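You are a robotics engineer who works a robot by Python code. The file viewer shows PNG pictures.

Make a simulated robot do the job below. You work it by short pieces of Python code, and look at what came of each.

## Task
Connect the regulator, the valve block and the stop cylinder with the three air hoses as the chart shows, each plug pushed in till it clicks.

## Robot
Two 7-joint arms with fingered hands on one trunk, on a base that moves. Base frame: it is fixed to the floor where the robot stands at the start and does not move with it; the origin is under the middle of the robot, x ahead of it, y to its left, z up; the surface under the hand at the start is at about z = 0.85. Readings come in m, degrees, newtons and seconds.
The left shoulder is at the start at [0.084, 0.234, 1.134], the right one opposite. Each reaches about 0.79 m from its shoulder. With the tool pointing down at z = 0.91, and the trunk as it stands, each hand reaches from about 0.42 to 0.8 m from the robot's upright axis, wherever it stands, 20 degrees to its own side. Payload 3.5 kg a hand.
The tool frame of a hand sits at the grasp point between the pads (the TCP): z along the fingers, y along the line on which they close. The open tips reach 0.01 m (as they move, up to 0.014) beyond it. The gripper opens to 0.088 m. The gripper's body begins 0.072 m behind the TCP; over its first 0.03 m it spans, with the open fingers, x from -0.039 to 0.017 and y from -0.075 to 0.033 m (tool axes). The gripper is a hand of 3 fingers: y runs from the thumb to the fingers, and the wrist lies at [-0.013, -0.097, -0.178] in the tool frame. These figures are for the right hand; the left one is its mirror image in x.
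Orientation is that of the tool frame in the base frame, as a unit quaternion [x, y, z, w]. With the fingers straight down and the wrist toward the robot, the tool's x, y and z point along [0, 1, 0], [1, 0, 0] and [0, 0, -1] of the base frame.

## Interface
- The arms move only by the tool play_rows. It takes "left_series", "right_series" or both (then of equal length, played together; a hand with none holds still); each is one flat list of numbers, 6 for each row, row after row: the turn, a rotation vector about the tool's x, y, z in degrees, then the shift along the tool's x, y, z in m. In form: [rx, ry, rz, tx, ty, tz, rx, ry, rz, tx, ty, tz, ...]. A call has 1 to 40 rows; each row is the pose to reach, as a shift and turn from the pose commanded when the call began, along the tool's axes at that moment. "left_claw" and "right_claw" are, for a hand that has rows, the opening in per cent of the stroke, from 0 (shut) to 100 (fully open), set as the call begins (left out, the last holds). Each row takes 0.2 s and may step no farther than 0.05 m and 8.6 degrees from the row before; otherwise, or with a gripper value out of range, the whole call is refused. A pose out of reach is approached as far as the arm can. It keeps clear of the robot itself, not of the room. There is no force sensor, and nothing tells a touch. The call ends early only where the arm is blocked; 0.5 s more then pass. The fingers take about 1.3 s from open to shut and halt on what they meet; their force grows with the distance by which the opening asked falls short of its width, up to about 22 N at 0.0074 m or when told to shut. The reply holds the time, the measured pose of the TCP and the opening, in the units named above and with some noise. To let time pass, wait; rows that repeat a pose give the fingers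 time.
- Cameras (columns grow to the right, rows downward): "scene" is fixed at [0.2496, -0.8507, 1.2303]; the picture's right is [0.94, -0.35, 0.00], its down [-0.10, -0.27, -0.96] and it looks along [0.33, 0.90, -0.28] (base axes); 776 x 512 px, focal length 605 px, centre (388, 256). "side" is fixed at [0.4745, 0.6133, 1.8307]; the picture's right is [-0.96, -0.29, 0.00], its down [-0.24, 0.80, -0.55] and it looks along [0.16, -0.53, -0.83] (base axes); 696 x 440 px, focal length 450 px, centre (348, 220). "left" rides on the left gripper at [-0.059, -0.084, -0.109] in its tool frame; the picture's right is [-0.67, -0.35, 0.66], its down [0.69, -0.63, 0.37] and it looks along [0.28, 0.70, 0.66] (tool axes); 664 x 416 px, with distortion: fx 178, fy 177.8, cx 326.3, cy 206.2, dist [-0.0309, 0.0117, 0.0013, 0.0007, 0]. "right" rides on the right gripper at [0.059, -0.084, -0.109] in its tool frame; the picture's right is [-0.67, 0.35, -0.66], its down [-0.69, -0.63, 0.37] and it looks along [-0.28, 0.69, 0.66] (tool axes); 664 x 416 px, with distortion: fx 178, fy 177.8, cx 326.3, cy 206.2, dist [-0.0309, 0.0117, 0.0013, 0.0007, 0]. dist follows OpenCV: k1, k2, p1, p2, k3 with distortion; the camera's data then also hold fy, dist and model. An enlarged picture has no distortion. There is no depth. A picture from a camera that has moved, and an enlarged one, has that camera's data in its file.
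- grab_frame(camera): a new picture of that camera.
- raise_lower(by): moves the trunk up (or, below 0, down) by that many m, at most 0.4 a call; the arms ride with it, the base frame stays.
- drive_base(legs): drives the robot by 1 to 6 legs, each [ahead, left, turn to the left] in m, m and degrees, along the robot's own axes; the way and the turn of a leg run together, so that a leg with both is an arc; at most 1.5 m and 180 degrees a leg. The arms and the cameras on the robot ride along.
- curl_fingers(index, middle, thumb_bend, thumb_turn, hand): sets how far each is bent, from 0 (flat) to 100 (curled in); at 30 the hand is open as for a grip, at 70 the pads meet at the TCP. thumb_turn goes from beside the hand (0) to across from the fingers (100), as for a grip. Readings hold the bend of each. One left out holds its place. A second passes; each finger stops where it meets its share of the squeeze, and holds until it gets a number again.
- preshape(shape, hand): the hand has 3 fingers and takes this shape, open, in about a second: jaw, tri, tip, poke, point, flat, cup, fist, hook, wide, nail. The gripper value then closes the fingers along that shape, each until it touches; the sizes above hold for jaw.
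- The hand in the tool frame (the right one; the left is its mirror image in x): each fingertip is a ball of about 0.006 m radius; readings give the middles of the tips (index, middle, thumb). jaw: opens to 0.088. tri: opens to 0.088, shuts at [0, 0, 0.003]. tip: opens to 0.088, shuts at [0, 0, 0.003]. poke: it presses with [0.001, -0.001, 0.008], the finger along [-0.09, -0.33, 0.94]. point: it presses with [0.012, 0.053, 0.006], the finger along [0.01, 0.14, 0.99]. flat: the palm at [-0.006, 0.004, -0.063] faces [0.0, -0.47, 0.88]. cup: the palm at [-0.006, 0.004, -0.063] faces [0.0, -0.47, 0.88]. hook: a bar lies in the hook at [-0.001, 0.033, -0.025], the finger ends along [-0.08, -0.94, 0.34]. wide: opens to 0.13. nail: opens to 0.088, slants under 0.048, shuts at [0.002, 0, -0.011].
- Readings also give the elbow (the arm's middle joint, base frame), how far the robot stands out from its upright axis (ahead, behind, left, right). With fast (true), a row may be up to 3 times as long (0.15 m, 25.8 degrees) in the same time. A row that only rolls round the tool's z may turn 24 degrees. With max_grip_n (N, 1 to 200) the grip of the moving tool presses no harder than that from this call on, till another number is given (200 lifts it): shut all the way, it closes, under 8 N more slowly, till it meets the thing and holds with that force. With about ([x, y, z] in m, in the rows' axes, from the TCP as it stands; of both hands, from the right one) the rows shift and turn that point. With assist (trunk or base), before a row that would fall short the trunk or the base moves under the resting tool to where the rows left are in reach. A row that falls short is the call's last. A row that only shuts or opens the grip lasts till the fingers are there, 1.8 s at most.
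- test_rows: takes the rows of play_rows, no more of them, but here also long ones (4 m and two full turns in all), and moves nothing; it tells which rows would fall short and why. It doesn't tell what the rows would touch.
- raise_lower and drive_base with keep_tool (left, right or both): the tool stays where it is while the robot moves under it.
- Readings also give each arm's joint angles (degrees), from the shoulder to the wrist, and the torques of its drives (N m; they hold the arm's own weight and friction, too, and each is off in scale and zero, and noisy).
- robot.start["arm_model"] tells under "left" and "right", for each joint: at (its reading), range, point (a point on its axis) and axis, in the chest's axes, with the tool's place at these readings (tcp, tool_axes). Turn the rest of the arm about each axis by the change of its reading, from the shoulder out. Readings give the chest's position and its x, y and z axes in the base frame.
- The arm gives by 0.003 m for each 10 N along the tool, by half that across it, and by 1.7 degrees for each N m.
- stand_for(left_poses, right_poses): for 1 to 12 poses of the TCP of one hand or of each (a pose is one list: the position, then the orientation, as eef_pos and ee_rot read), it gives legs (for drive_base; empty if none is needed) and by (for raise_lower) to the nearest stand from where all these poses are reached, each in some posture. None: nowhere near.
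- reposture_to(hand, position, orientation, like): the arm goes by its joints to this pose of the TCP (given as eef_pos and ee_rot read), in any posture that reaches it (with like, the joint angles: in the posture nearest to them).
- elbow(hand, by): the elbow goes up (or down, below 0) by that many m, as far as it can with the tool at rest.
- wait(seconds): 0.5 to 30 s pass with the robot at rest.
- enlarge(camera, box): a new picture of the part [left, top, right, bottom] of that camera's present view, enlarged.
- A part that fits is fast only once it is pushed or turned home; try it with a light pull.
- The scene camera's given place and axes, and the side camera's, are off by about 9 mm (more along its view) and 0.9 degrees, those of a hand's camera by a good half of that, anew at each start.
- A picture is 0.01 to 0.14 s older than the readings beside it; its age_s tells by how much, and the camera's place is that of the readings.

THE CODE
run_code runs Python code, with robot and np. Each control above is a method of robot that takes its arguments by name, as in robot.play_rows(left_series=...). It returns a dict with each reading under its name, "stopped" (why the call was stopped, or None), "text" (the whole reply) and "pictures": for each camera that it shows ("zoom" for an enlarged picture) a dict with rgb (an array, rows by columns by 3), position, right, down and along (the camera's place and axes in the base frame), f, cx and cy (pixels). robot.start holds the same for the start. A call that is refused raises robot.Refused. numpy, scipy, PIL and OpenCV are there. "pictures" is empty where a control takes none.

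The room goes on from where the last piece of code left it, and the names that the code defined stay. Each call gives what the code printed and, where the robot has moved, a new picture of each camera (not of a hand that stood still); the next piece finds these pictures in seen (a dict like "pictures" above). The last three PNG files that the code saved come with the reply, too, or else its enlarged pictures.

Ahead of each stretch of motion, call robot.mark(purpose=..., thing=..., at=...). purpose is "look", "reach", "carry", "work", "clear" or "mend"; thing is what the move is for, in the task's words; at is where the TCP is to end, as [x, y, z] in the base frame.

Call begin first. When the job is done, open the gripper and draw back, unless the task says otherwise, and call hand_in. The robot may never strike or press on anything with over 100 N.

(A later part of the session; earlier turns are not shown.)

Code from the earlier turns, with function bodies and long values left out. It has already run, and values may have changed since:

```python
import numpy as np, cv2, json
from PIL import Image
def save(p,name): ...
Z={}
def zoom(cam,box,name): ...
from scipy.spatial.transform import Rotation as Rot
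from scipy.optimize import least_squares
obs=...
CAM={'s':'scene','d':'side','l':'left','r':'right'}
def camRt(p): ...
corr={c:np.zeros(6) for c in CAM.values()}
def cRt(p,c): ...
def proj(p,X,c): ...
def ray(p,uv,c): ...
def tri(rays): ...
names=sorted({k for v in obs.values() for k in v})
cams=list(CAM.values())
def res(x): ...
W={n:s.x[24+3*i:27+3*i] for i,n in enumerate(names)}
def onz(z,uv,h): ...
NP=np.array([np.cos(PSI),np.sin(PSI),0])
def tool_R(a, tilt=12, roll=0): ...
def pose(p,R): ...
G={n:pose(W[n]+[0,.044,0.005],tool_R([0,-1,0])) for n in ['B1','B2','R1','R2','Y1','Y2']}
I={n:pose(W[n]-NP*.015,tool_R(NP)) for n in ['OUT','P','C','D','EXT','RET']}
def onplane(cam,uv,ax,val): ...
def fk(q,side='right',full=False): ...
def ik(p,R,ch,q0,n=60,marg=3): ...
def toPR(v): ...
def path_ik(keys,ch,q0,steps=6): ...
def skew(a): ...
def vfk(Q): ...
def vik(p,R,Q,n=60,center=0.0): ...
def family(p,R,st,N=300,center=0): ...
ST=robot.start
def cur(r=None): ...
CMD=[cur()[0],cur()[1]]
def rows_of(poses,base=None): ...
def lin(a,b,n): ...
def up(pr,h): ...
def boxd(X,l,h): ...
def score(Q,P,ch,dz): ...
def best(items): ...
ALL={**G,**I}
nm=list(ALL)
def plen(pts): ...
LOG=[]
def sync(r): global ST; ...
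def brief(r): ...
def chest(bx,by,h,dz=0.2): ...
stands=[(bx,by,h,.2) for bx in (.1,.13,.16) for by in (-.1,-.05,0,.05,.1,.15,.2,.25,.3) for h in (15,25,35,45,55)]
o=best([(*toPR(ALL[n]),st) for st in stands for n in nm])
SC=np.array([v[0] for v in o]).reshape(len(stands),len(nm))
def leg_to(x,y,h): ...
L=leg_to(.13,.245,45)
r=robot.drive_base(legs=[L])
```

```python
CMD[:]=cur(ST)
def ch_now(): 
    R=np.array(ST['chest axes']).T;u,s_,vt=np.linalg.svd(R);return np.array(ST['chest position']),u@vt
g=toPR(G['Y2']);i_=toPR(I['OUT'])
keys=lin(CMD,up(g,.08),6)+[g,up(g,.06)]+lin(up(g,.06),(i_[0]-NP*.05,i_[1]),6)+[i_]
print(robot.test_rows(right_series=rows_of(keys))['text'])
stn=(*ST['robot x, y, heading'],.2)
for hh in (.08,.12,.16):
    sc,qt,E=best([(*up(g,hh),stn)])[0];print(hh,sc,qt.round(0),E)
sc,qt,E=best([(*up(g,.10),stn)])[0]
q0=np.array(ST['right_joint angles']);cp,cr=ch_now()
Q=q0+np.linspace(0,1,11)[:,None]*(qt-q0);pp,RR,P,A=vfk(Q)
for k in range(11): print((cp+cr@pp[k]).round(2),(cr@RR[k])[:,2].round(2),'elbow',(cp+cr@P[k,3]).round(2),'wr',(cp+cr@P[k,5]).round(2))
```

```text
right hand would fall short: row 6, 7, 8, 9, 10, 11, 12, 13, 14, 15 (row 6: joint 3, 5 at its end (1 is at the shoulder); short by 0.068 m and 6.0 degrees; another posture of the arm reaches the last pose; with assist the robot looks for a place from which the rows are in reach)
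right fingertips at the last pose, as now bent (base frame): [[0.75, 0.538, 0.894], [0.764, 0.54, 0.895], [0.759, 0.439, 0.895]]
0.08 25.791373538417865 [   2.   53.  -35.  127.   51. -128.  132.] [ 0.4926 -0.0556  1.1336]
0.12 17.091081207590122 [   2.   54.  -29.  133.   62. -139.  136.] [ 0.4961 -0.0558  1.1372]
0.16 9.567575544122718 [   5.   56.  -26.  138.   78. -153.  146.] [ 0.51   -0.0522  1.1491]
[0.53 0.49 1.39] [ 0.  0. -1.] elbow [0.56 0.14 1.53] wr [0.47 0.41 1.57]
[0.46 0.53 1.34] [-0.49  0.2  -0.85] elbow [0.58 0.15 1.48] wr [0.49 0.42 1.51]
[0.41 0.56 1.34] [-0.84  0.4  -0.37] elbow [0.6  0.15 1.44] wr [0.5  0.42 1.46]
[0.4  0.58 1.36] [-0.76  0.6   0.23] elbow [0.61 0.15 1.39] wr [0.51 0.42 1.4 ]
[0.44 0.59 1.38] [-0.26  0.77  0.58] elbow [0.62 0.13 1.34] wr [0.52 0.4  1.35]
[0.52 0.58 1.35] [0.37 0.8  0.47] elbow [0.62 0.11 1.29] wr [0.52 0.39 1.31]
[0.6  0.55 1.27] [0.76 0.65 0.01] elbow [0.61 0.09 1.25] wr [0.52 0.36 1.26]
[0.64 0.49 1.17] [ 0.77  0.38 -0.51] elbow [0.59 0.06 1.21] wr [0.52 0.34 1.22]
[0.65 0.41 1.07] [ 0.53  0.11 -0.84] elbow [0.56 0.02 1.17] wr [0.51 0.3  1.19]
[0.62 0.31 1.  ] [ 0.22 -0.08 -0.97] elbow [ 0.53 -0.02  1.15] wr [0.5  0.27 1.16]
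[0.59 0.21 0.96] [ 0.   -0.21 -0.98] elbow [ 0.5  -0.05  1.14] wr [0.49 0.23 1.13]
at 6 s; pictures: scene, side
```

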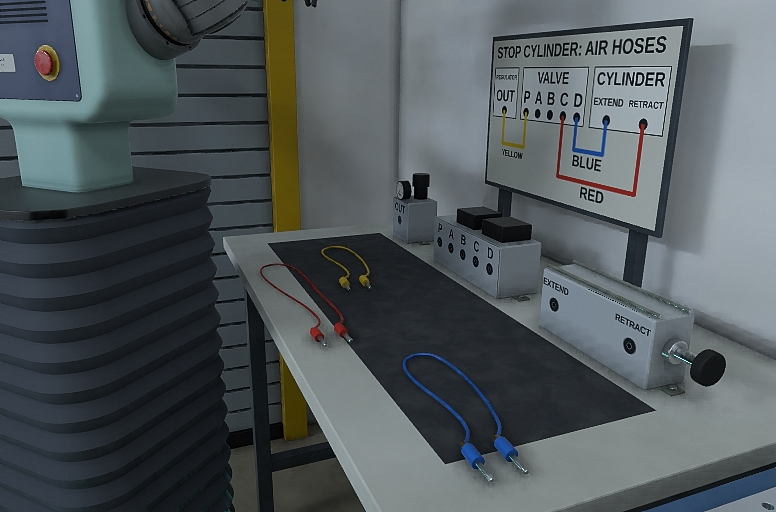

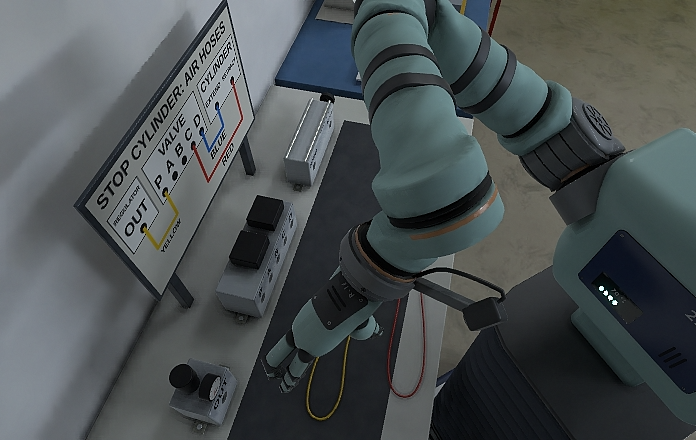

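```python
pg=up(g,.08)
Qs,e,P=vik(cr.T@(pg[0]-cp),cr.T@pg[1],np.array([[-5,65,-42,126,35,-110,135.]]));print(Qs.round(0),e)
robot.mark(purpose='reach',thing='yellow hose plug',at=[float(v) for v in g[0]])
v=pose(*pg)
r=robot.reposture_to(hand='right',position=v[:3],orientation=v[3:],like=[float(a) for a in Qs[0]]);sync(r);print(r['text'])
CMD[:]=pg
```

```text
[[   3.   55.  -37.  127.   52. -128.  135.]] [0.]
time: 11.2
left_eef_pos: [0.2321, 0.8193, 1.4294]
left_ee_rot: [0.381, 0.924, -0.001, 0.001]
left_opening: 0.0877
left_shape: jaw
left_bend: [30.0, 30.0, 30.0, 97.0]
left_fingertips: [[-0.0048, 0.049, 0.0015], [0.0095, 0.0496, 0.0034], [-0.0001, -0.0502, 0.0005]]
left_joint angles: [95.2, 82.0, -52.9, 92.0, 125.2, -111.1, 69.5]
left_joint torques: [11.07, 2.05, 5.15, -1.98, -0.21, 0.18, 0.1]
left_elbow: [-0.0816, 0.7103, 1.4505]
right_eef_pos: [0.5856, 0.2064, 0.9368]
right_ee_rot: [0.703, 0.704, -0.074, 0.074]
right_opening: 0.0878
right_shape: jaw
right_bend: [30.0, 30.0, 30.0, 97.0]
right_fingertips: [[0.005, 0.0481, 0.0017], [-0.0086, 0.0494, 0.0031], [0.0002, -0.0503, 0.0008]]
right_joint angles: [1.3, 53.3, -34.6, 127.6, 51.3, -129.1, 132.6]
right_joint torques: [4.8, 6.01, 3.03, 3.62, -0.37, -0.33, 0.06]
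right_elbow: [0.4911, -0.0581, 1.1318]
trunk travel left (down, up): [-0.398, 0.056]
robot x, y, heading: [0.1281, 0.2471, 44.9]
stands out: [0.543, 0.251, 0.541, 0.548]
chest position: [0.1107, 0.2287, 1.3249]
chest axes: [[0.7047, 0.7094, -0.0107], [-0.7094, 0.7048, -0.0001], [0.0075, 0.0077, 0.9999]]
at 11 s; pictures: scene, right, side
```

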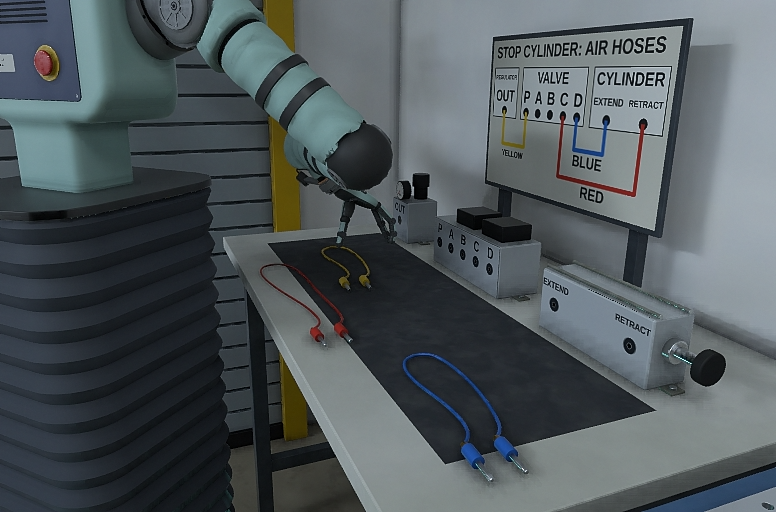

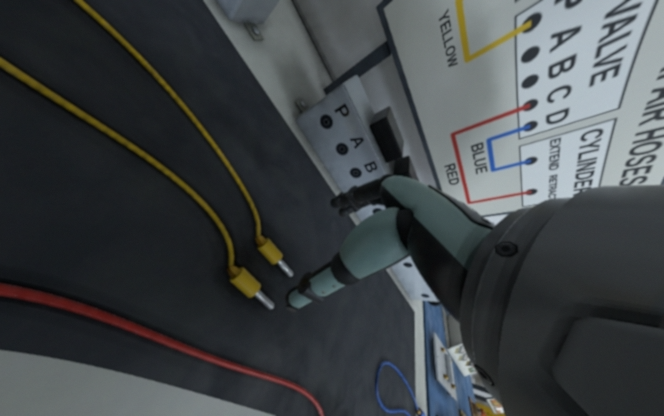

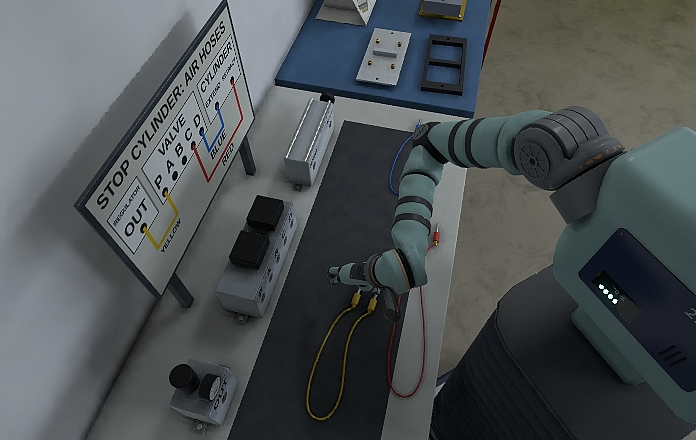

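```python
ST_h1=ST
zoom('right',[215,225,326,315],'r_yel3');zoom('scene',[300,210,430,296],'s_yel3');zoom('side',[300,250,416,323],'d_yel3')
```

```text
r_yel3 (415, 664, 3) {'position': array([0.5027, 0.2861, 1.0309]), 'right': array([ 0.3504, -0.5179,  0.7804]), 'down': array([-0.6274, -0.7485, -0.2149]), 'along': array([ 0.6954, -0.4143, -0.5872]), 'f': 804.9, 'cx': 588.7, 'cy': -85.0, 'age_s': 0.115}
s_yel3 (512, 776, 3) {'position': array([ 0.2496, -0.8507,  1.2303]), 'right': array([ 0.9384, -0.3457,  0.    ]), 'down': array([-0.098, -0.266, -0.959]), 'along': array([ 0.3315,  0.8999, -0.2834]), 'f': 3600.1, 'cx': 524.9, 'cy': 273.9, 'age_s': 0.122}
d_yel3 (440, 696, 3) {'position': array([0.4745, 0.6133, 1.8307]), 'right': array([-0.956 , -0.2934,  0.    ]), 'down': array([-0.2443,  0.7959, -0.5539]), 'along': array([ 0.1625, -0.5296, -0.8326]), 'f': 2699.4, 'cx': 288.0, 'cy': -179.0, 'age_s': 0.13}
at 11 s; pictures: r_yel3.png, s_yel3.png, d_yel3.png
```

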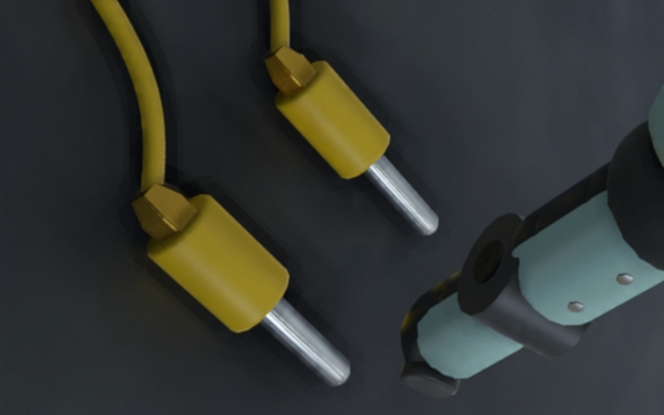

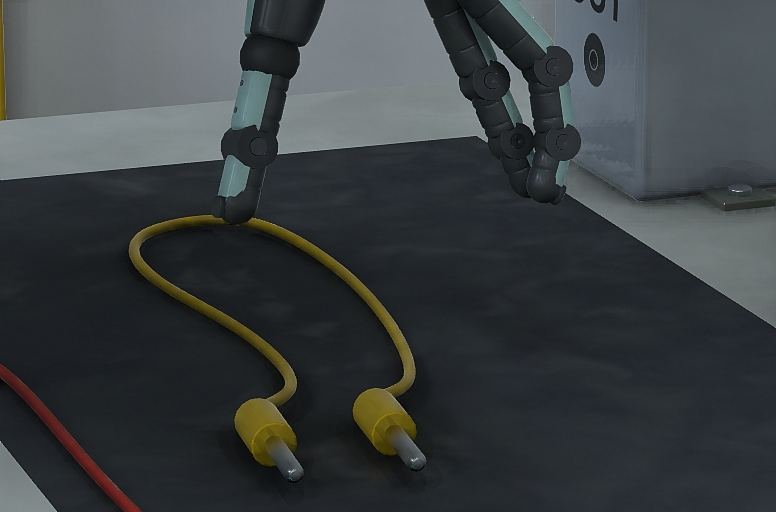

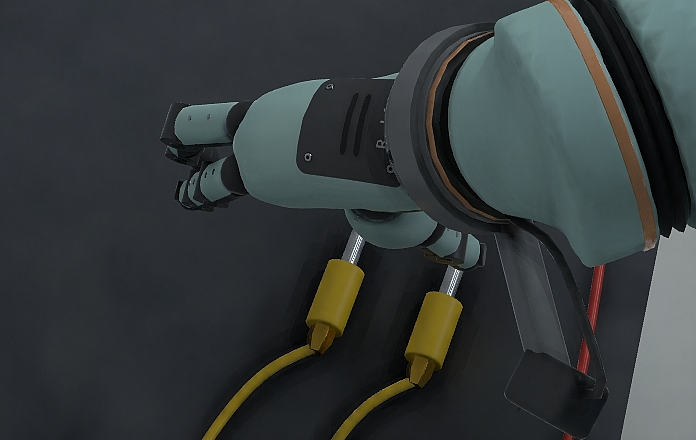

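```python
zoom('right',[280,95,391,185],'r_valve3');zoom('right',[280,170,391,240],'r_fing');zoom('right',[250,255,361,325],'r_thumb')
```

```text
r_valve3 (415, 664, 3) {'position': array([0.5027, 0.2861, 1.0309]), 'right': array([ 0.3504, -0.5179,  0.7804]), 'down': array([-0.6274, -0.7485, -0.2149]), 'along': array([ 0.6954, -0.4143, -0.5872]), 'f': 804.1, 'cx': 290.0, 'cy': 510.9, 'age_s': 0.115}
r_fing (415, 664, 3) {'position': array([0.5027, 0.2861, 1.0309]), 'right': array([ 0.3504, -0.5179,  0.7804]), 'down': array([-0.6274, -0.7485, -0.2149]), 'along': array([ 0.6954, -0.4143, -0.5872]), 'f': 1048.7, 'cx': 277.6, 'cy': 214.9, 'age_s': 0.115}
r_thumb (415, 664, 3) {'position': array([0.5027, 0.2861, 1.0309]), 'right': array([ 0.3504, -0.5179,  0.7804]), 'down': array([-0.6274, -0.7485, -0.2149]), 'along': array([ 0.6954, -0.4143, -0.5872]), 'f': 1033.0, 'cx': 455.0, 'cy': -284.1, 'age_s': 0.115}
at 11 s; pictures: r_valve3.png, r_fing.png, r_thumb.png
```

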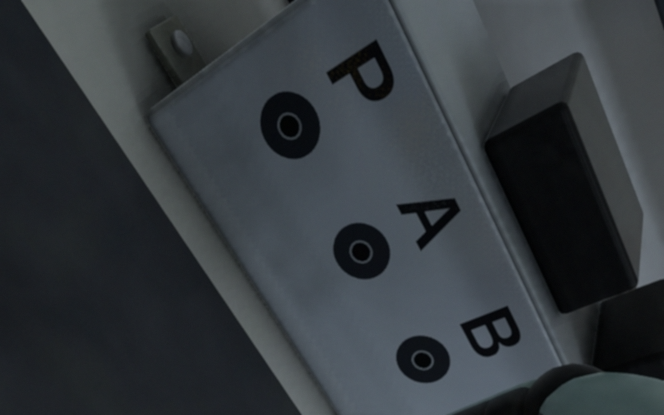

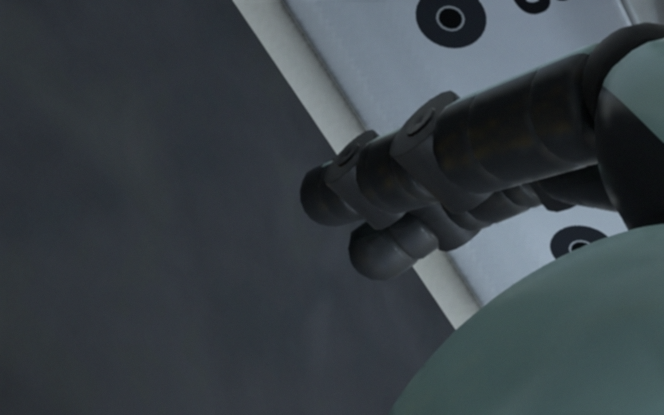

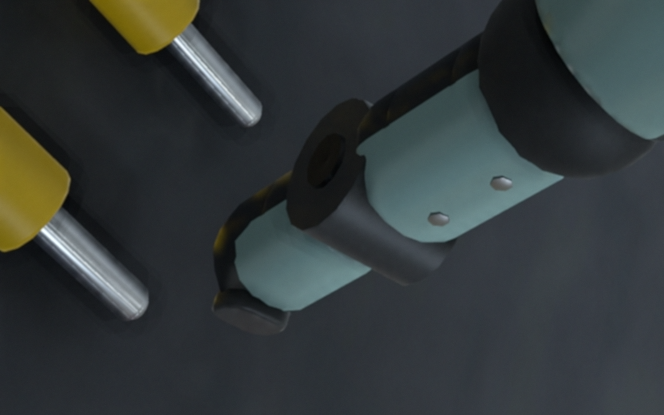

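```python
from scipy import ndimage as ndi
def gray(z): return Z[z]['rgb'].astype(float).mean(2)
def disc(z,uv,rad):
    g_=ndi.gaussian_filter(gray(z),.7);x,y=int(uv[0]),int(uv[1]);R=int(rad*1.6)
    x0,y0=max(x-R,0),max(y-R,0);w=g_[y0:y+R+1,x0:x+R+1]
    th=(np.percentile(w,8)+np.percentile(w,70))/2
    mk=ndi.binary_fill_holes(w<th);mk=ndi.binary_opening(mk,iterations=2);lab,n=ndi.label(mk);l=lab[y-y0,x-x0]
    if l==0: return None
    yy,xx=np.nonzero(lab==l);return (xx.mean()+x0+.5,yy.mean()+y0+.5,np.sqrt(len(xx)/np.pi))
obs['l_valve2']=dict(P=(231,352),A=(275.5,309.5),B=(322,265),C=(370,219),D=(420,172))
obs['r_valve2']=dict(P=(183.5,166),A=(243,216.5),B=(298,264),C=(350.5,309.5),D=(401,352.5))
obs['r_valve3']=dict(P=(290,126),A=(361,251),B=(423,359))
obs['r_yel3']=dict(Y1=(335,369),Y2=(427,223))
obs['s_yel3']=dict(Y1=(294,472),Y2=(417,461),OUT=(594,60),M3=(477,136))
PORTS=['OUT','P','A','B','C','D','EXT','RET']
for z,o in obs.items():
    for n in o:
        if n in PORTS:
            rad=.011*Z[z]['f']/((W[n]-Z[z]['position'])@Z[z]['along'])
            d=disc(z,o[n],rad)
            if d is not None and np.hypot(d[0]-o[n][0],d[1]-o[n][1])<2.2: 
                print(z,n,np.round(np.array(d[:2])-o[n],1),end='; ');o[n]=d[:2]
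            else: print(z,n,'manual',d,end='; ')
def tipw(r,side,i): return np.array(r[side+'_eef_pos'])+Rot.from_quat(r[side+'_ee_rot']).apply(r[side+'_fingertips'][i])
KN=[('r_fing',tipw(ST_h1,'right',0),(331,195),3),('r_fing',tipw(ST_h1,'right',1),(379,250),3),('r_thumb',tipw(ST_h1,'right',2),(262,268),6),
('s_yel3',tipw(ST_h1,'right',2),(238,205),2),('s_yel3',tipw(ST_h1,'right',1),(544,186),2),
('s_hand',tipw(robot.start,'right',2),(244,485),2.5),('s_hand',tipw(robot.start,'right',1),(565,486),2.5),('s_hand',tipw(robot.start,'left',2),(97,317),2.5)]
def bundle(verbose=True):
    global names
    names=sorted({k for v in obs.values() for k in v})
    grp=lambda z: tuple(np.round(Z[z]['position'],4)) if z[0] in 'lr' else None
    groups=sorted({grp(z) for z in obs if grp(z)})
    nX=24+3*len(names)
    def res(x):
        C={c:x[6*i:6*i+6] for i,c in enumerate(cams)}
        X={n:x[24+3*i:27+3*i] for i,n in enumerate(names)}
        Gn={g_:x[nX+6*i:nX+6*i+6] for i,g_ in enumerate(groups)}
        r=[]
        for z,o in obs.items():
            c=C[CAM[z[0]]]+(Gn[grp(z)] if grp(z) else 0)
            pr=proj(Z[z],np.array([X[n] for n in o]),c)
            sg=np.array([.7 if n in PORTS else 1.5 for n in o])
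            r+=list(((pr-np.array(list(o.values())))/sg[:,None]).ravel())
        for z,Xk,uv,sg in KN: r+=list((proj(Z[z],Xk,C[CAM[z[0]]])[0]-uv)/sg)
        for c in cams:
            s=1 if c in('scene','side') else .55
            r+=list(C[c][:3]/(np.radians(.55)*s))+list(C[c][3:]/(np.array([.005,.005,.008])*s))
        for g_ in groups: r+=list(Gn[g_][:3]/np.radians(.12))+list(Gn[g_][3:]/.0005)
        for a,b in [('M1','M2'),('M2','M3'),('P','D'),('EXT','RET'),('Y1','B1'),('Y2','B2'),('R1','R2')]:
            r.append((X[a][2]-X[b][2])/.0005)
        return np.array(r)
    for n in names:
        if n not in W: W[n]=tri([ray(Z[z],o[n],corr[CAM[z[0]]]) for z,o in obs.items() if n in o])
    x0=np.r_[np.concatenate([corr[c] for c in cams]),np.concatenate([W[n] for n in names]),np.zeros(6*len(groups))]
    s=least_squares(res,x0,x_scale=.001);cov=np.sqrt(np.diag(np.linalg.inv(s.jac.T@s.jac)))
    print('\ncost',s.cost,len(s.fun),np.abs(s.fun).max())
    for i,c in enumerate(cams):
        corr[c]=s.x[6*i:6*i+6]; print(c,np.degrees(corr[c][:3]),corr[c][3:])
    for i,n in enumerate(names):
        W[n]=s.x[24+3*i:27+3*i]
        if verbose: print(n,W[n],cov[24+3*i:27+3*i])
    for z,Xk,uv,sg in KN: print(z,(proj(Z[z],Xk,corr[CAM[z[0]]])[0]-uv).round(1),end=' ')
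bundle()
```

```text
s_valve OUT [-0.  -0.3]; s_valve P [0.4 0.7]; s_valve A [ 0.3 -0.2]; s_valve B [0.4 0.1]; s_valve C [0.2 0. ]; s_valve D [0.6 0.6]; s_valve EXT [-0.2  0.1]; s_cyl EXT [0.6 0.3]; s_cyl RET [0.6 0.1]; d_cyl EXT [0.2 0. ]; d_cyl RET [-0.1 -0.4]; d_valve P [-0.  0.]; d_valve A [-0.3  0.7]; d_valve B [-0.1  0.6]; d_valve C [-0.1 -0.1]; d_valve D [0. 0.]; d_reg OUT [-0.   0.1]; l_valve P [0.8 0.4]; l_valve A [0.2 0.4]; l_valve B [0.2 0.6]; l_valve C [-0.   0.4]; l_valve D [-0.5  0.5]; r_valve P [0.2 0.3]; r_valve A [ 0.6 -0. ]; r_valve B [0.3 0. ]; r_valve C [0.2 0.5]; r_valve D [0.  0.4]; l_cyl EXT [-0.2  0.4]; l_cyl RET [-0.3  0.4]; l_reg OUT [ 0.  -0.2]; l_valve2 P [0.  0.7]; l_valve2 A [0.1 0.8]; l_valve2 B [0.  1.1]; l_valve2 C [0.1 1.2]; l_valve2 D [0.1 0.6]; r_valve2 P [0.5 1. ]; r_valve2 A [-0.6  0.6]; r_valve2 B [-0.   0.6]; r_valve2 C [0.1 0.4]; r_valve2 D [0.1 0.4]; r_valve3 P [ 0.1 -0.8]; r_valve3 A [0.7 0.1]; r_valve3 B [0.1 0.3]; s_yel3 OUT [ 0.5 -0.2]; 
cost 22.776553075051023 233 2.154079182712457
scene [-0.2518 -0.1464 -0.6555] [-0.0038 -0.0108  0.0001]
side [-0.1402 -0.056   0.3947] [0.0009 0.0014 0.0156]
left [0.3364 0.2345 0.3444] [-0.0024  0.0025 -0.005 ]
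right [ 0.1277 -0.1115 -0.1208] [ 0.0001 -0.0019 -0.0068]
A [0.7757 0.2262 0.9017] [0.0007 0.0008 0.0007]
B [0.7779 0.1764 0.9017] [0.0007 0.0008 0.0007]
B1 [ 0.5192 -0.4055  0.8592] [0.0011 0.0011 0.0006]
B2 [ 0.5583 -0.4059  0.8593] [0.0011 0.0011 0.0007]
C [0.7799 0.1265 0.9018] [0.0007 0.0008 0.0007]
D [0.7821 0.0767 0.9017] [0.0008 0.0008 0.0007]
EXT [ 0.79   -0.1121  0.9021] [0.0009 0.0008 0.0007]
M1 [ 0.4911 -0.3592  0.8521] [0.001  0.0011 0.0007]
M2 [ 0.7796 -0.3466  0.852 ] [0.0015 0.0014 0.0008]
M3 [0.7417 0.5687 0.852 ] [0.0012 0.002  0.0008]
OUT [0.7648 0.4903 0.9018] [0.0009 0.0012 0.0007]
P [0.7736 0.276  0.9017] [0.0007 0.0009 0.0006]
R1 [ 0.4415 -0.0521  0.8595] [0.0006 0.0007 0.0006]
R2 [ 0.4801 -0.0494  0.8597] [0.0006 0.0007 0.0006]
RET [ 0.7968 -0.2714  0.9018] [0.0011 0.001  0.0007]
Y1 [0.5416 0.1662 0.8594] [0.0005 0.0007 0.0006]
Y2 [0.5809 0.1639 0.8595] [0.0005 0.0007 0.0006]
r_fing [0.1 4. ] r_fing [-2.2 -0.9] r_thumb [  6. -12.] s_yel3 [-1.2 -1.6] s_yel3 [0.9 0.2] s_hand [-1.7 -1.7] s_hand [-1.9  2.8] s_hand [-1.3 -2.8]
at 11 s; pictures: none, as the robot has not moved
```

```python
DIM=dict(rb=.0075,lb=.026,rp=.003,lp=.030)
def unit(v): return np.array(v,float)/np.linalg.norm(v)
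def adir(yaw,pit): return np.array([np.cos(yaw)*np.cos(pit),np.sin(yaw)*np.cos(pit),np.sin(pit)])
def plug_pts(F,a,c,D=DIM):
    # outline points, outward normals, kind (0 body,1 pin)
    w=c-F;u=w-a*(w@a);dp=np.linalg.norm(u);u/=dp;v=np.cross(a,u);pts=[];nr=[];kd=[]
    for rho,ss,k in ((D['rb'],np.linspace(-D['lb']+.002,-.002,12),0),(D['rp'],np.linspace(.004,D['lp']-D['rp'],12),1)):
        ca=rho/dp;sa=np.sqrt(1-ca*ca)
        for sg in (1,-1):
            n=ca*u+sg*sa*v
            for s_ in ss: pts.append(F+a*s_+rho*n);nr.append(n);kd.append(k)
    T=F+a*(D['lp']-D['rp']);e=unit(c-T);f1=unit(a-e*(a@e));f2=np.cross(e,f1)
    for th in np.radians(np.linspace(-60,60,7)):
        n=np.cos(th)*f1+np.sin(th)*f2;pts.append(T+D['rp']*n);nr.append(n);kd.append(1)
    for s_,sg in ((0,1),(-D['lb'],-1)):
        C=F+a*s_;facing=sg*(a@(c-C))>0
        for th in np.radians([-65,-55,-45,45,55,65] if facing else [-60,-45,-30,-15,0,15,30,45,60]):
            rr=(-1 if facing else 1)*np.cos(th)*u+np.sin(th)*v;p=C+D['rb']*rr
            tn=np.cross(a,rr);n=unit(np.cross(tn,p-c));n*=np.sign(n@(sg*a))
            pts.append(p);nr.append(n);kd.append(2)
    return np.array(pts),np.array(nr),np.array(kd)
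def colorness(rgb,col):
    r_,g_,b_=[rgb[...,i].astype(float) for i in range(3)]
    return {'Y':(r_+g_)/2-b_,'R':r_-(g_+b_)/2,'B':b_-(r_+g_)/2}[col]
def edges(z,F,a,col,rng_mm,D=DIM):
    p=Z[z];c=corr[CAM[z[0]]];R,t=cRt(p,c);pts,nr,kd=plug_pts(F,a,t,D)
    uv=proj(p,pts,c);n2=proj(p,pts+nr*1e-4,c)-uv;sc=np.linalg.norm(n2,axis=1)/1e-4;n2/=np.linalg.norm(n2,axis=1)[:,None]
    Cc=ndi.gaussian_filter(colorness(p['rgb'],col),.8);Gg=ndi.gaussian_filter(gray(z),.8);H,Wd=Gg.shape;out=[]
    for i in range(len(pts)):
        L=max(2.5,rng_mm*1e-3*sc[i]);ss=np.arange(-L-1,L+1.01,.25);xy=uv[i]+ss[:,None]*n2[i]
        if xy.min()<1 or xy[:,0].max()>Wd-1 or xy[:,1].max()>H-1: continue
        im=Gg if kd[i]==1 else Cc;pr=ndi.map_coordinates(im,[xy[:,1]-.5,xy[:,0]-.5],order=1)
        d=-(pr[8:]-pr[:-8])/2;s2=ss[4:-4]
        if kd[i]==1: d=np.abs(d)
        j=(d*np.exp(-.5*(s2/L)**2)).argmax()
        if j in(0,len(d)-1) or d[j]<(2.0 if kd[i]==1 else 3): continue
        out.append((i,uv[i]+s2[j]*n2[i],n2[i],sc[i],kd[i]))
    return out
def fit_plug(zs,F,a,col,fix_z=None,fix_dir=None,rngs=(2.5,1.5,.8,.6),usepin=True,prior=None,show=True):
    x=np.r_[F,np.arctan2(a[1],a[0]),np.arcsin(a[2])]
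    for rg in rngs:
        E={z:[e for e in edges(z,x[:3],adir(*x[3:]),col,rg) if usepin or e[4]!=1] for z in zs};xp=x.copy()
        def res(x):
            r=[]
            for z in zs:
                if not E[z]: continue
                c=corr[CAM[z[0]]];pts,_,_=plug_pts(x[:3],adir(*x[3:]),cRt(Z[z],c)[1]);uv=proj(Z[z],pts,c)
                r+=[(uv[i]-q)@n/(s*1e-3)/.2 for i,q,n,s,k in E[z]]
            if fix_z is not None: r+=[(x[2]-fix_z)/5e-6,x[4]/1e-4]
            r+=list((x-xp)/np.array([.01,.01,.01,.3,.3]))
            return np.array(r)
        s=least_squares(res,x,loss='cauchy',x_scale=[.001,.001,.001,.03,.03]);x=s.x
    F,a=x[:3],adir(*x[3:])
    print('F',F,'yaw %.2f pitch %.2f'%tuple(np.degrees(x[3:])),'n',{z:len(E[z]) for z in zs},'med %.2f mm'%(np.median(np.abs(s.fun))*.2))
    if show: overlay(zs,F,a)
    return F,a
def overlay(zs,F,a,name='ov.png',extra=()):
    tiles=[]
    for z in zs:
        c=corr[CAM[z[0]]];pts,_,kd=plug_pts(F,a,cRt(Z[z],c)[1]);uv=proj(Z[z],pts,c)
        ex=proj(Z[z],np.array(extra),c) if len(extra) else np.zeros((0,2))
        al=np.r_[uv,ex];mid=(al.min(0)+al.max(0))/2;hw=(al.max(0)-al.min(0)).max()/2+25;k=230/hw
        M=np.array([[k,0,230-k*(mid[0]-.5)-.5],[0,k,230-k*(mid[1]-.5)-.5]])
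        im=cv2.warpAffine(Z[z]['rgb'],M,(460,460),flags=cv2.INTER_CUBIC);im=(255*(im/255.)**.7).astype(np.uint8)
        for q in uv: cv2.circle(im,tuple(int(round(v)) for v in 230+k*(q-mid)-.5),1,(0,255,0),-1)
        for q in ex: cv2.drawMarker(im,tuple(int(round(v)) for v in 230+k*(q-mid)-.5),(255,0,255),cv2.MARKER_CROSS,9,1)
        tiles.append(im)
    Image.fromarray(np.hstack(tiles)).save(name)
a0=unit([-.04,-1,0])
PL={}
PL['Y2']=fit_plug(['r_yel3','s_yel3','d_yel3'],W['Y2']-a0*.027,a0,'Y')
import shutil;shutil.copy('ov.png','ov2.png')
a0=unit([-.04,-1,0])
PL['Y1']=fit_plug(['r_yel3','s_yel3','d_yel3'],W['Y1']-a0*.027,a0,'Y')
```

```text
F [0.5824 0.191  0.8595] yaw -93.27 pitch 1.02 n {'r_yel3': 68, 's_yel3': 70, 'd_yel3': 56} med 0.16 mm
F [0.543  0.1931 0.8594] yaw -93.60 pitch 0.96 n {'r_yel3': 68, 's_yel3': 70, 'd_yel3': 61} med 0.19 mm
at 11 s; pictures: ov2.png, ov.png
```

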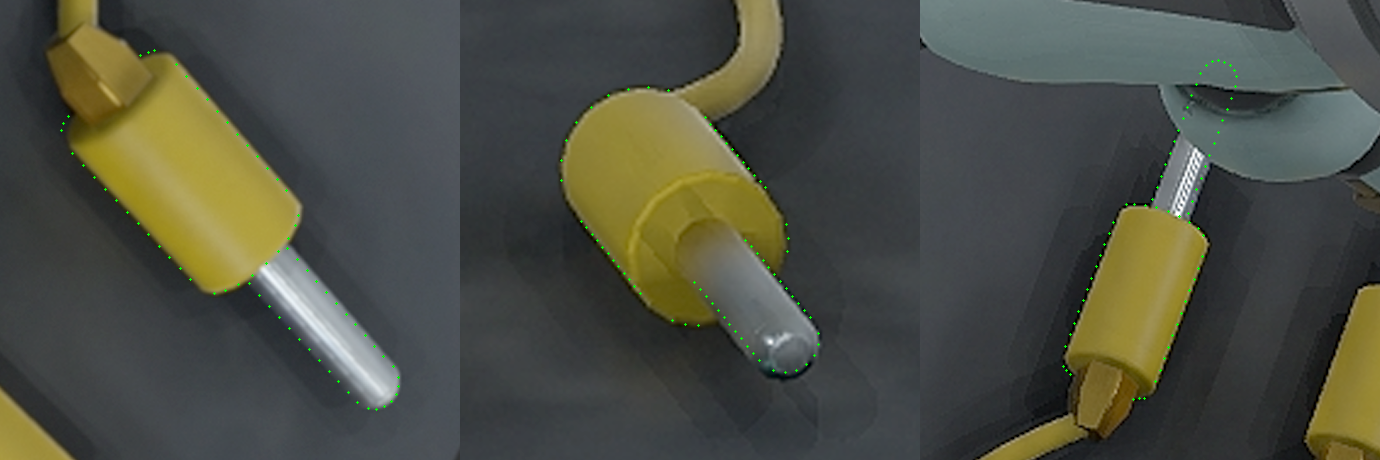

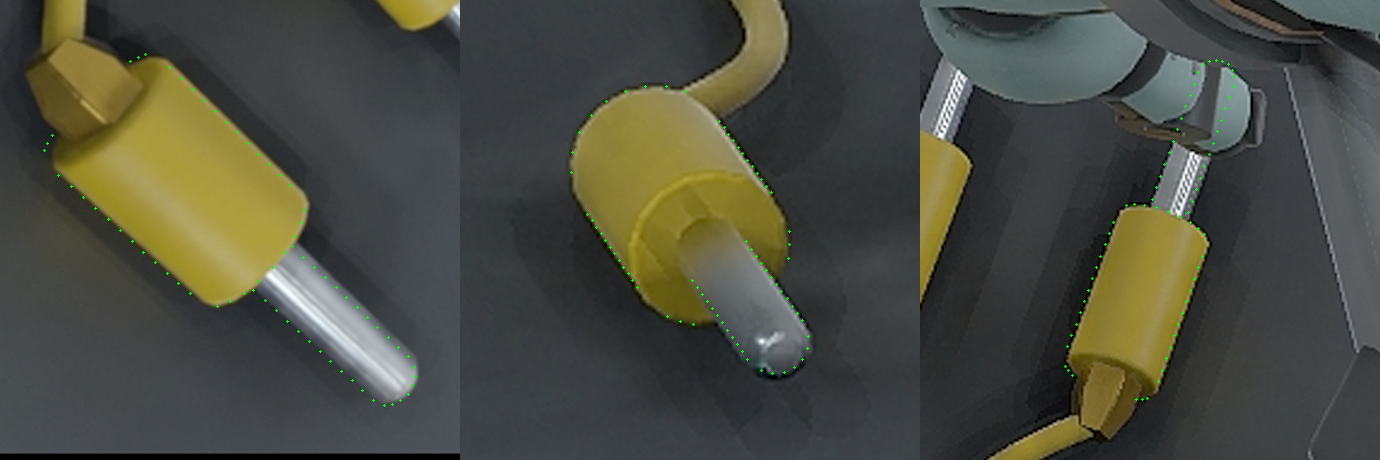

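```python
DIM.update(rb=.0073,lb=.0252,rp=.00285,lp=.030)
ZAX=.8595
def smooth(keys,base=None,vmax=.035,wmax=7.5,blend=0.0,ease=True,nmin=2):
    # resample a polyline of poses (corners rounded) into rows with an eased speed
    a=base or CMD;P=[np.array(a[0])];Rs=[a[1]]
    for k in keys:
        n=max(2,int(np.linalg.norm(k[0]-P[-1])/.002),int(np.degrees(Rot.from_matrix(Rs[-1].T@k[1]).magnitude())/.5))
        for p,R in lin((P[-1],Rs[-1]),k,n): P.append(p);Rs.append(R)
    P=np.array(P);Q=Rot.from_matrix(np.array(Rs)).as_quat()
    for i in range(1,len(Q)):
        if Q[i]@Q[i-1]<0: Q[i]*=-1
    if blend:
        w=int(blend/.002);P2=P.copy();Q2=Q.copy()
        for i in range(len(P)):
            h=min(w,i,len(P)-1-i);P2[i]=P[i-h:i+h+1].mean(0);Q2[i]=Q[i-h:i+h+1].mean(0)
        P,Q=P2,Q2
    RR=Rot.from_quat(Q)
    ds=np.maximum(np.linalg.norm(np.diff(P,axis=0),axis=1)/vmax,np.degrees((RR[:-1].inv()*RR[1:]).magnitude())/wmax)+1e-9
    S=np.r_[0,np.cumsum(ds)]
    n=max(nmin,int(np.ceil(S[-1]))+(2 if ease else 0))
    wts=np.ones(n)
    if ease and n>=4: wts[0]=.5;wts[-2]=.7;wts[-1]=.3
    u=np.cumsum(wts)/wts.sum()*S[-1]
    return [(np.array([np.interp(x,S,P[:,j]) for j in range(3)]),Rot.from_quat([np.interp(x,S,Q[:,j]) for j in range(4)]).as_matrix()) for x in u]
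def play(poses,claw=None,test=True,**kw):
    rows=rows_of(poses)
    if test:
        t=robot.test_rows(right_series=rows)
        if 'every row is in reach' not in t['text']: print(t['text']);raise RuntimeError('out of reach')
    if claw is not None: kw['right_claw']=claw
    r=robot.play_rows(right_series=rows,**kw);sync(r);CMD[:]=poses[-1];brief(r)
    p,R=cur(r);print('  err mm',((p-CMD[0])*1e3).round(1),'deg',np.degrees(Rot.from_matrix(R@CMD[1].T).as_rotvec()).round(2),'rows',len(poses),'tips',r['right_fingertips'])
    return r
def grasp_pose(F,a,tilt=12,back=.0168,tipz=.005,hz=0.0):
    a=unit([a[0],a[1],0]);R=tool_R(a,tilt);th=np.array([F[0],F[1],ZAX+hz])-a*back
    return th-R@np.array([0,0,tipz]),R
g=grasp_pose(*PL['Y2'])
print(g[0])
r=play(smooth([up(g,.018)],vmax=.015),claw=31)
```

```text
[0.5834 0.2088 0.8644]
t 12.8 stopped None pos [0.5831, 0.2086, 0.8828] open 0.0283 q [2.1, 49.1, -40.0, 117.8, 42.4, -121.4, 132.6]
  err mm [-0.3 -0.2  0.4] deg [-0.26 -0.06  0.34] rows 6 tips [[0.0044, 0.0168, 0.0035], [-0.0081, 0.0183, 0.0029], [0.0004, -0.0174, 0.002]]
at 13 s; pictures: scene, right, side
```

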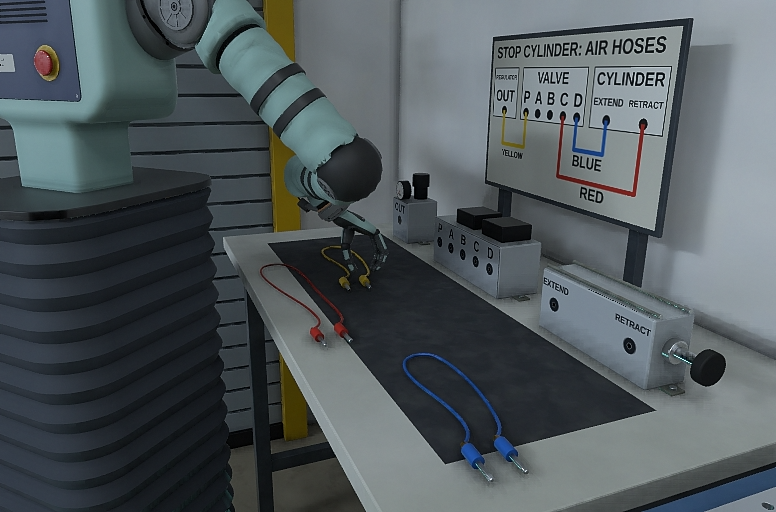

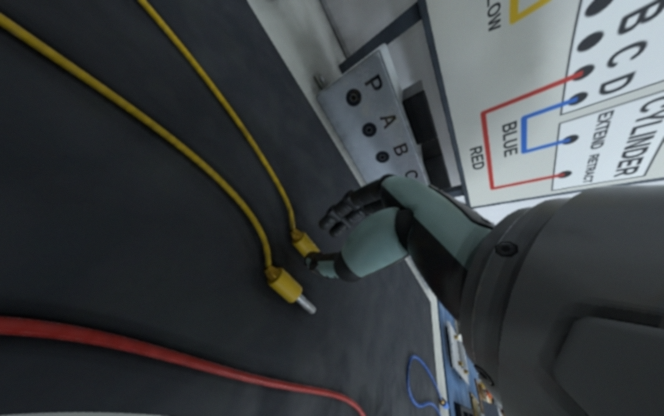

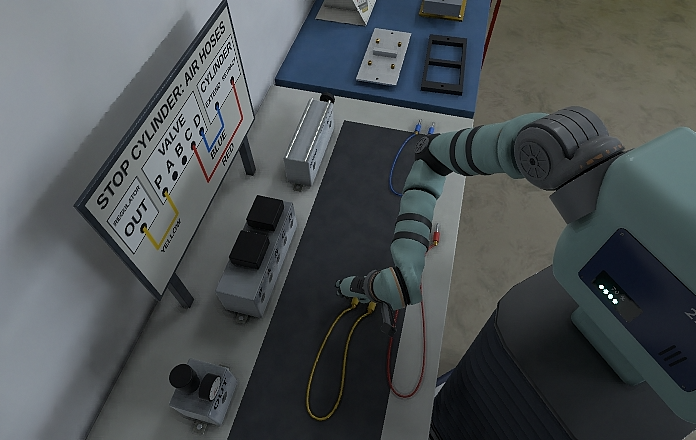

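```python
def zq(cam,box,name):
    r=robot.enlarge(camera=cam,box=[int(v) for v in box]);Z[name]=r['pictures']['zoom'];return Z[name]
def around(cam,X,half,name,save_=False):
    # enlarge around a world point
    p=dict(seen_cam(cam));R,t=cRt(p,corr[cam]);x=(np.array(X)-t)@R
    if 'dist' in p:
        uv=cv2.projectPoints(x[None],np.zeros(3),np.zeros(3),np.array([[p['f'],0,p['cx']],[0,p['fy'],p['cy']],[0,0,1.]]),np.array(p['dist']))[0].ravel()
    else: uv=np.array([p['f']*x[0]/x[2]+p['cx'],p['f']*x[1]/x[2]+p['cy']])
    H,Wd=p['rgb'].shape[:2];hw=max(half,Wd/12+.5);hh=hw*H/Wd
    u=np.clip(uv[0],hw,Wd-hw);v=np.clip(uv[1],hh,H-hh)
    q=zq(cam,[round(u-hw),round(v-hh),round(u+hw),round(v+hh)],name)
    if save_: save(q,name+'.png')
    return q
def seen_cam(cam):
    return robot.grab_frame(camera=cam)['pictures'][cam]
def bright(z,name,pts=(),gam=.65):
    im=(255*(Z[z]['rgb']/255.)**gam).astype(np.uint8).copy()
    for X,rad in pts:
        c=corr[CAM[z[0]]];uv=proj(Z[z],X,c)[0];R,t=cRt(Z[z],c);rp=rad*Z[z]['f']/((X-t)@R[:,2])
        cv2.circle(im,(int(uv[0]*16-8),int(uv[1]*16-8)),int(rp*16),(0,255,0),1,cv2.LINE_AA,4)
    Image.fromarray(im).save(name)
tips=[(tipw(ST,'right',i),.006) for i in range(3)]
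around('scene',PL['Y2'][0]+[0,0,.015],0,'s_a');around('right',PL['Y2'][0]+[0,0.01,.01],0,'r_a')
bright('s_a','a.png',tips);bright('r_a','b.png',tips)
print([t[0] for t in tips])
```

```text
[array([0.6001, 0.2113, 0.8785]), array([0.6009, 0.1991, 0.8817]), array([0.5657, 0.2095, 0.8807])]
at 13 s; pictures: a.png, b.png
```

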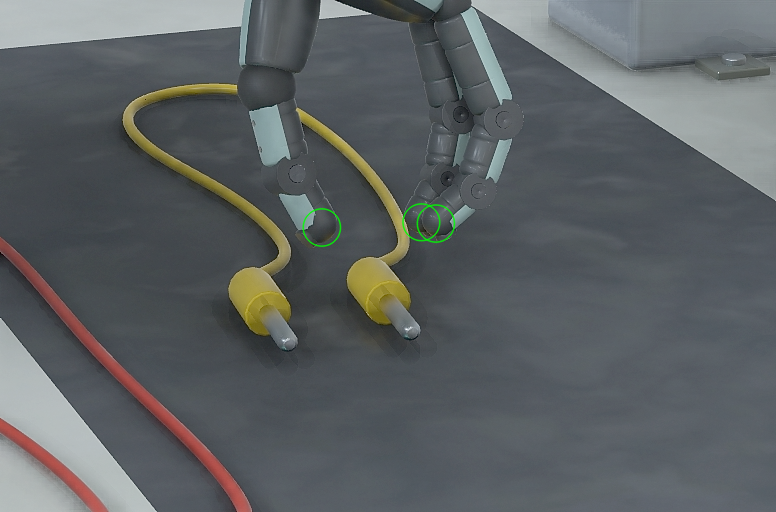

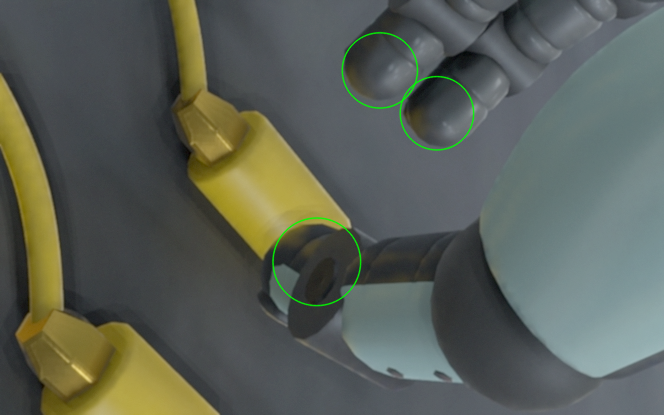

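```python
g=grasp_pose(*PL['Y2'],tipz=.003,hz=-.0002);print(g[0])
r=play(smooth([g],vmax=.012))
r=play([g],claw=0)
around('scene',PL['Y2'][0]+[0,0,.015],0,'s_a');around('right',PL['Y2'][0]+[0,0.0,.0],0,'r_a');around('side',PL['Y2'][0]+[0,0.0,.0],0,'d_a')
tips=[(tipw(ST,'right',i),.006) for i in range(3)];print([t[0] for t in tips])
bright('s_a','a.png',tips);bright('r_a','b.png',tips);bright('d_a','c.png',tips)
```

```text
[0.5834 0.2084 0.8622]
t 14.1 stopped None pos [0.5828, 0.2088, 0.8619] open 0.0258 q [2.8, 48.5, -42.9, 113.9, 39.0, -116.9, 132.9]
  err mm [-0.6  0.4 -0.3] deg [ 0.06 -0.13 -0.3 ] rows 4 tips [[0.0057, 0.0195, 0.0034], [-0.0098, 0.0196, 0.0024], [0.0001, -0.0198, 0.0032]]
t 15.2 stopped None pos [0.5826, 0.2088, 0.8619] open 0.0081 q [2.8, 48.5, -42.9, 113.9, 39.0, -116.9, 132.9]
  err mm [-0.8  0.4 -0.3] deg [ 0.06  0.03 -0.32] rows 1 tips [[0.0053, 0.0085, 0.0046], [-0.009, 0.01, 0.0034], [-0.001, -0.0123, 0.0024]]
[array([0.5913, 0.2125, 0.8563]), array([0.592 , 0.1987, 0.8604]), array([0.5702, 0.2081, 0.8598])]
at 15 s; pictures: scene, right, side, a.png, b.png, c.png
```

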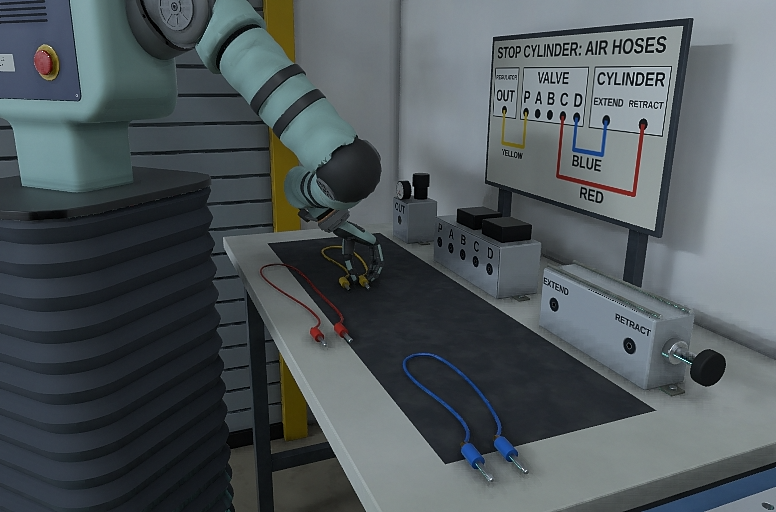

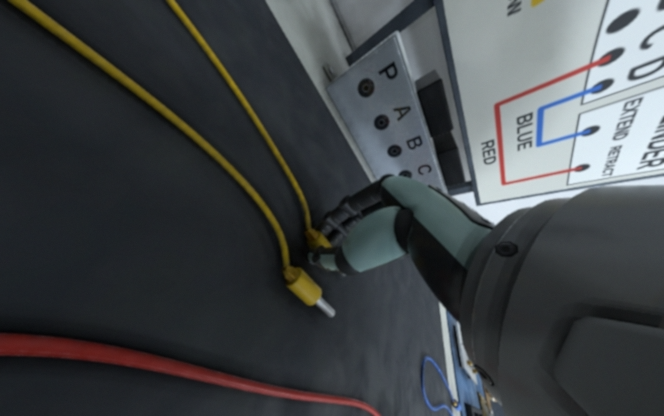

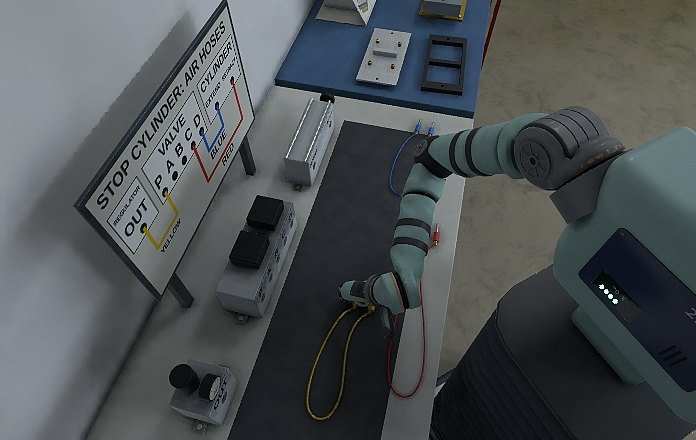

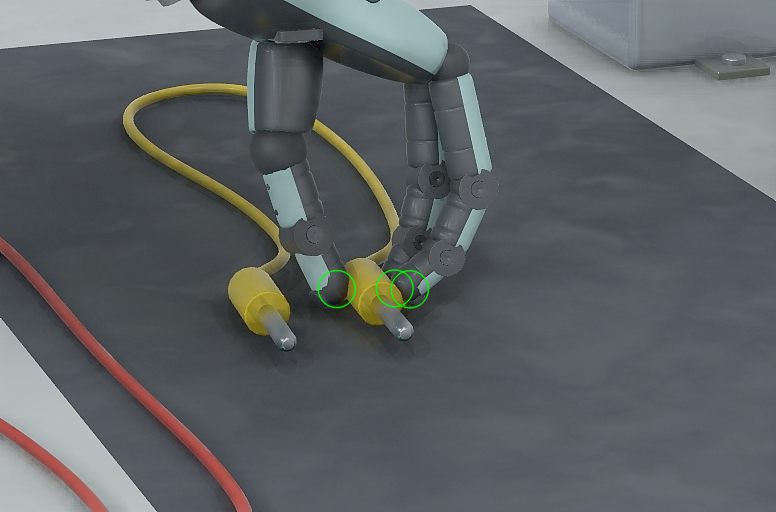

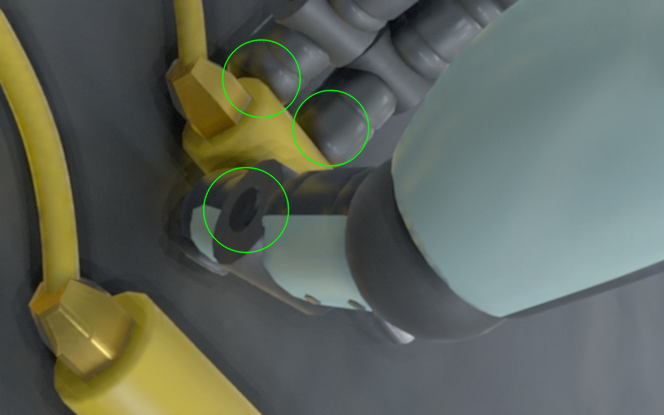

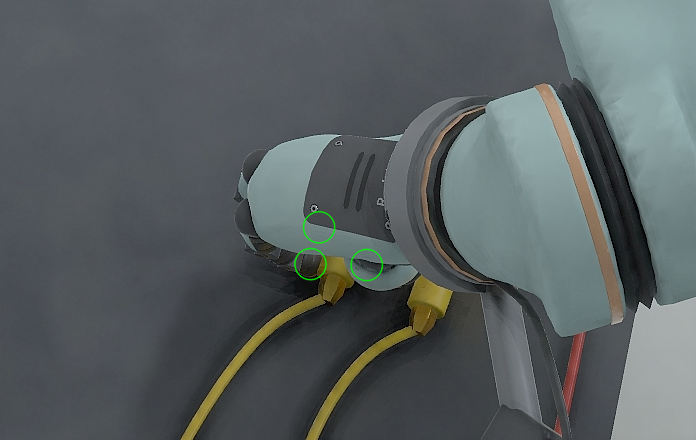

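```python
F,a=fit_plug(['r_a','s_a'],PL['Y2'][0]+[-.0015,0,0],PL['Y2'][1],'Y',show=False)
p,R=cur(ST);INH=[R.T@(F-p),R.T@a];print(INH)
PSI=np.arctan2(W['D'][0]-W['P'][0],W['P'][1]-W['D'][1]);NP=np.array([np.cos(PSI),np.sin(PSI),0]);LAT=np.array([-NP[1],NP[0],0]);print(np.degrees(PSI))
def align(R,a_tool,target):
    v=R@a_tool;ax=np.cross(v,target);s=np.linalg.norm(ax)
    return Rot.from_rotvec(ax/max(s,1e-9)*np.arctan2(s,v@target)).as_matrix()@R
def ins_pose(port,gap,inh=None,roll=0):
    # gap: distance of the body's front face from the port's face
    inh=inh or INH;R=align(tool_R(NP,12,roll),inh[1],NP)
    return W[port]-NP*gap-R@inh[0],R
pre=ins_pose('OUT',.042)
mid=lin(up(g,.05),(pre[0]-NP*.04+[0,0,.01],pre[1]),1)[0]
path=smooth([up(g,.05),mid,pre],blend=.025)
robot.mark(purpose='carry',thing='yellow hose plug to regulator OUT',at=[float(v) for v in pre[0]])
r=play(path)
```

```text
F [0.5797 0.1914 0.8595] yaw -91.93 pitch 0.52 n {'r_a': 15, 's_a': 63} med 0.08 mm
[array([-0.0167, -0.0018,  0.006 ]), array([-0.9798,  0.0289,  0.1978])]
2.423264688763029
t 19.1 stopped None pos [0.7066, 0.4889, 0.9043] open 0.0057 q [56.0, 45.4, -79.0, 63.9, 87.4, -27.0, -11.5]
  err mm [ 1.3 -1.2 -0.1] deg [ 0.29  0.28 -0.16] rows 17 tips [[0.0034, 0.0099, 0.0043], [-0.0099, 0.0099, 0.0024], [-0.001, -0.0101, 0.0017]]
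at 19 s; pictures: scene, right, side
```

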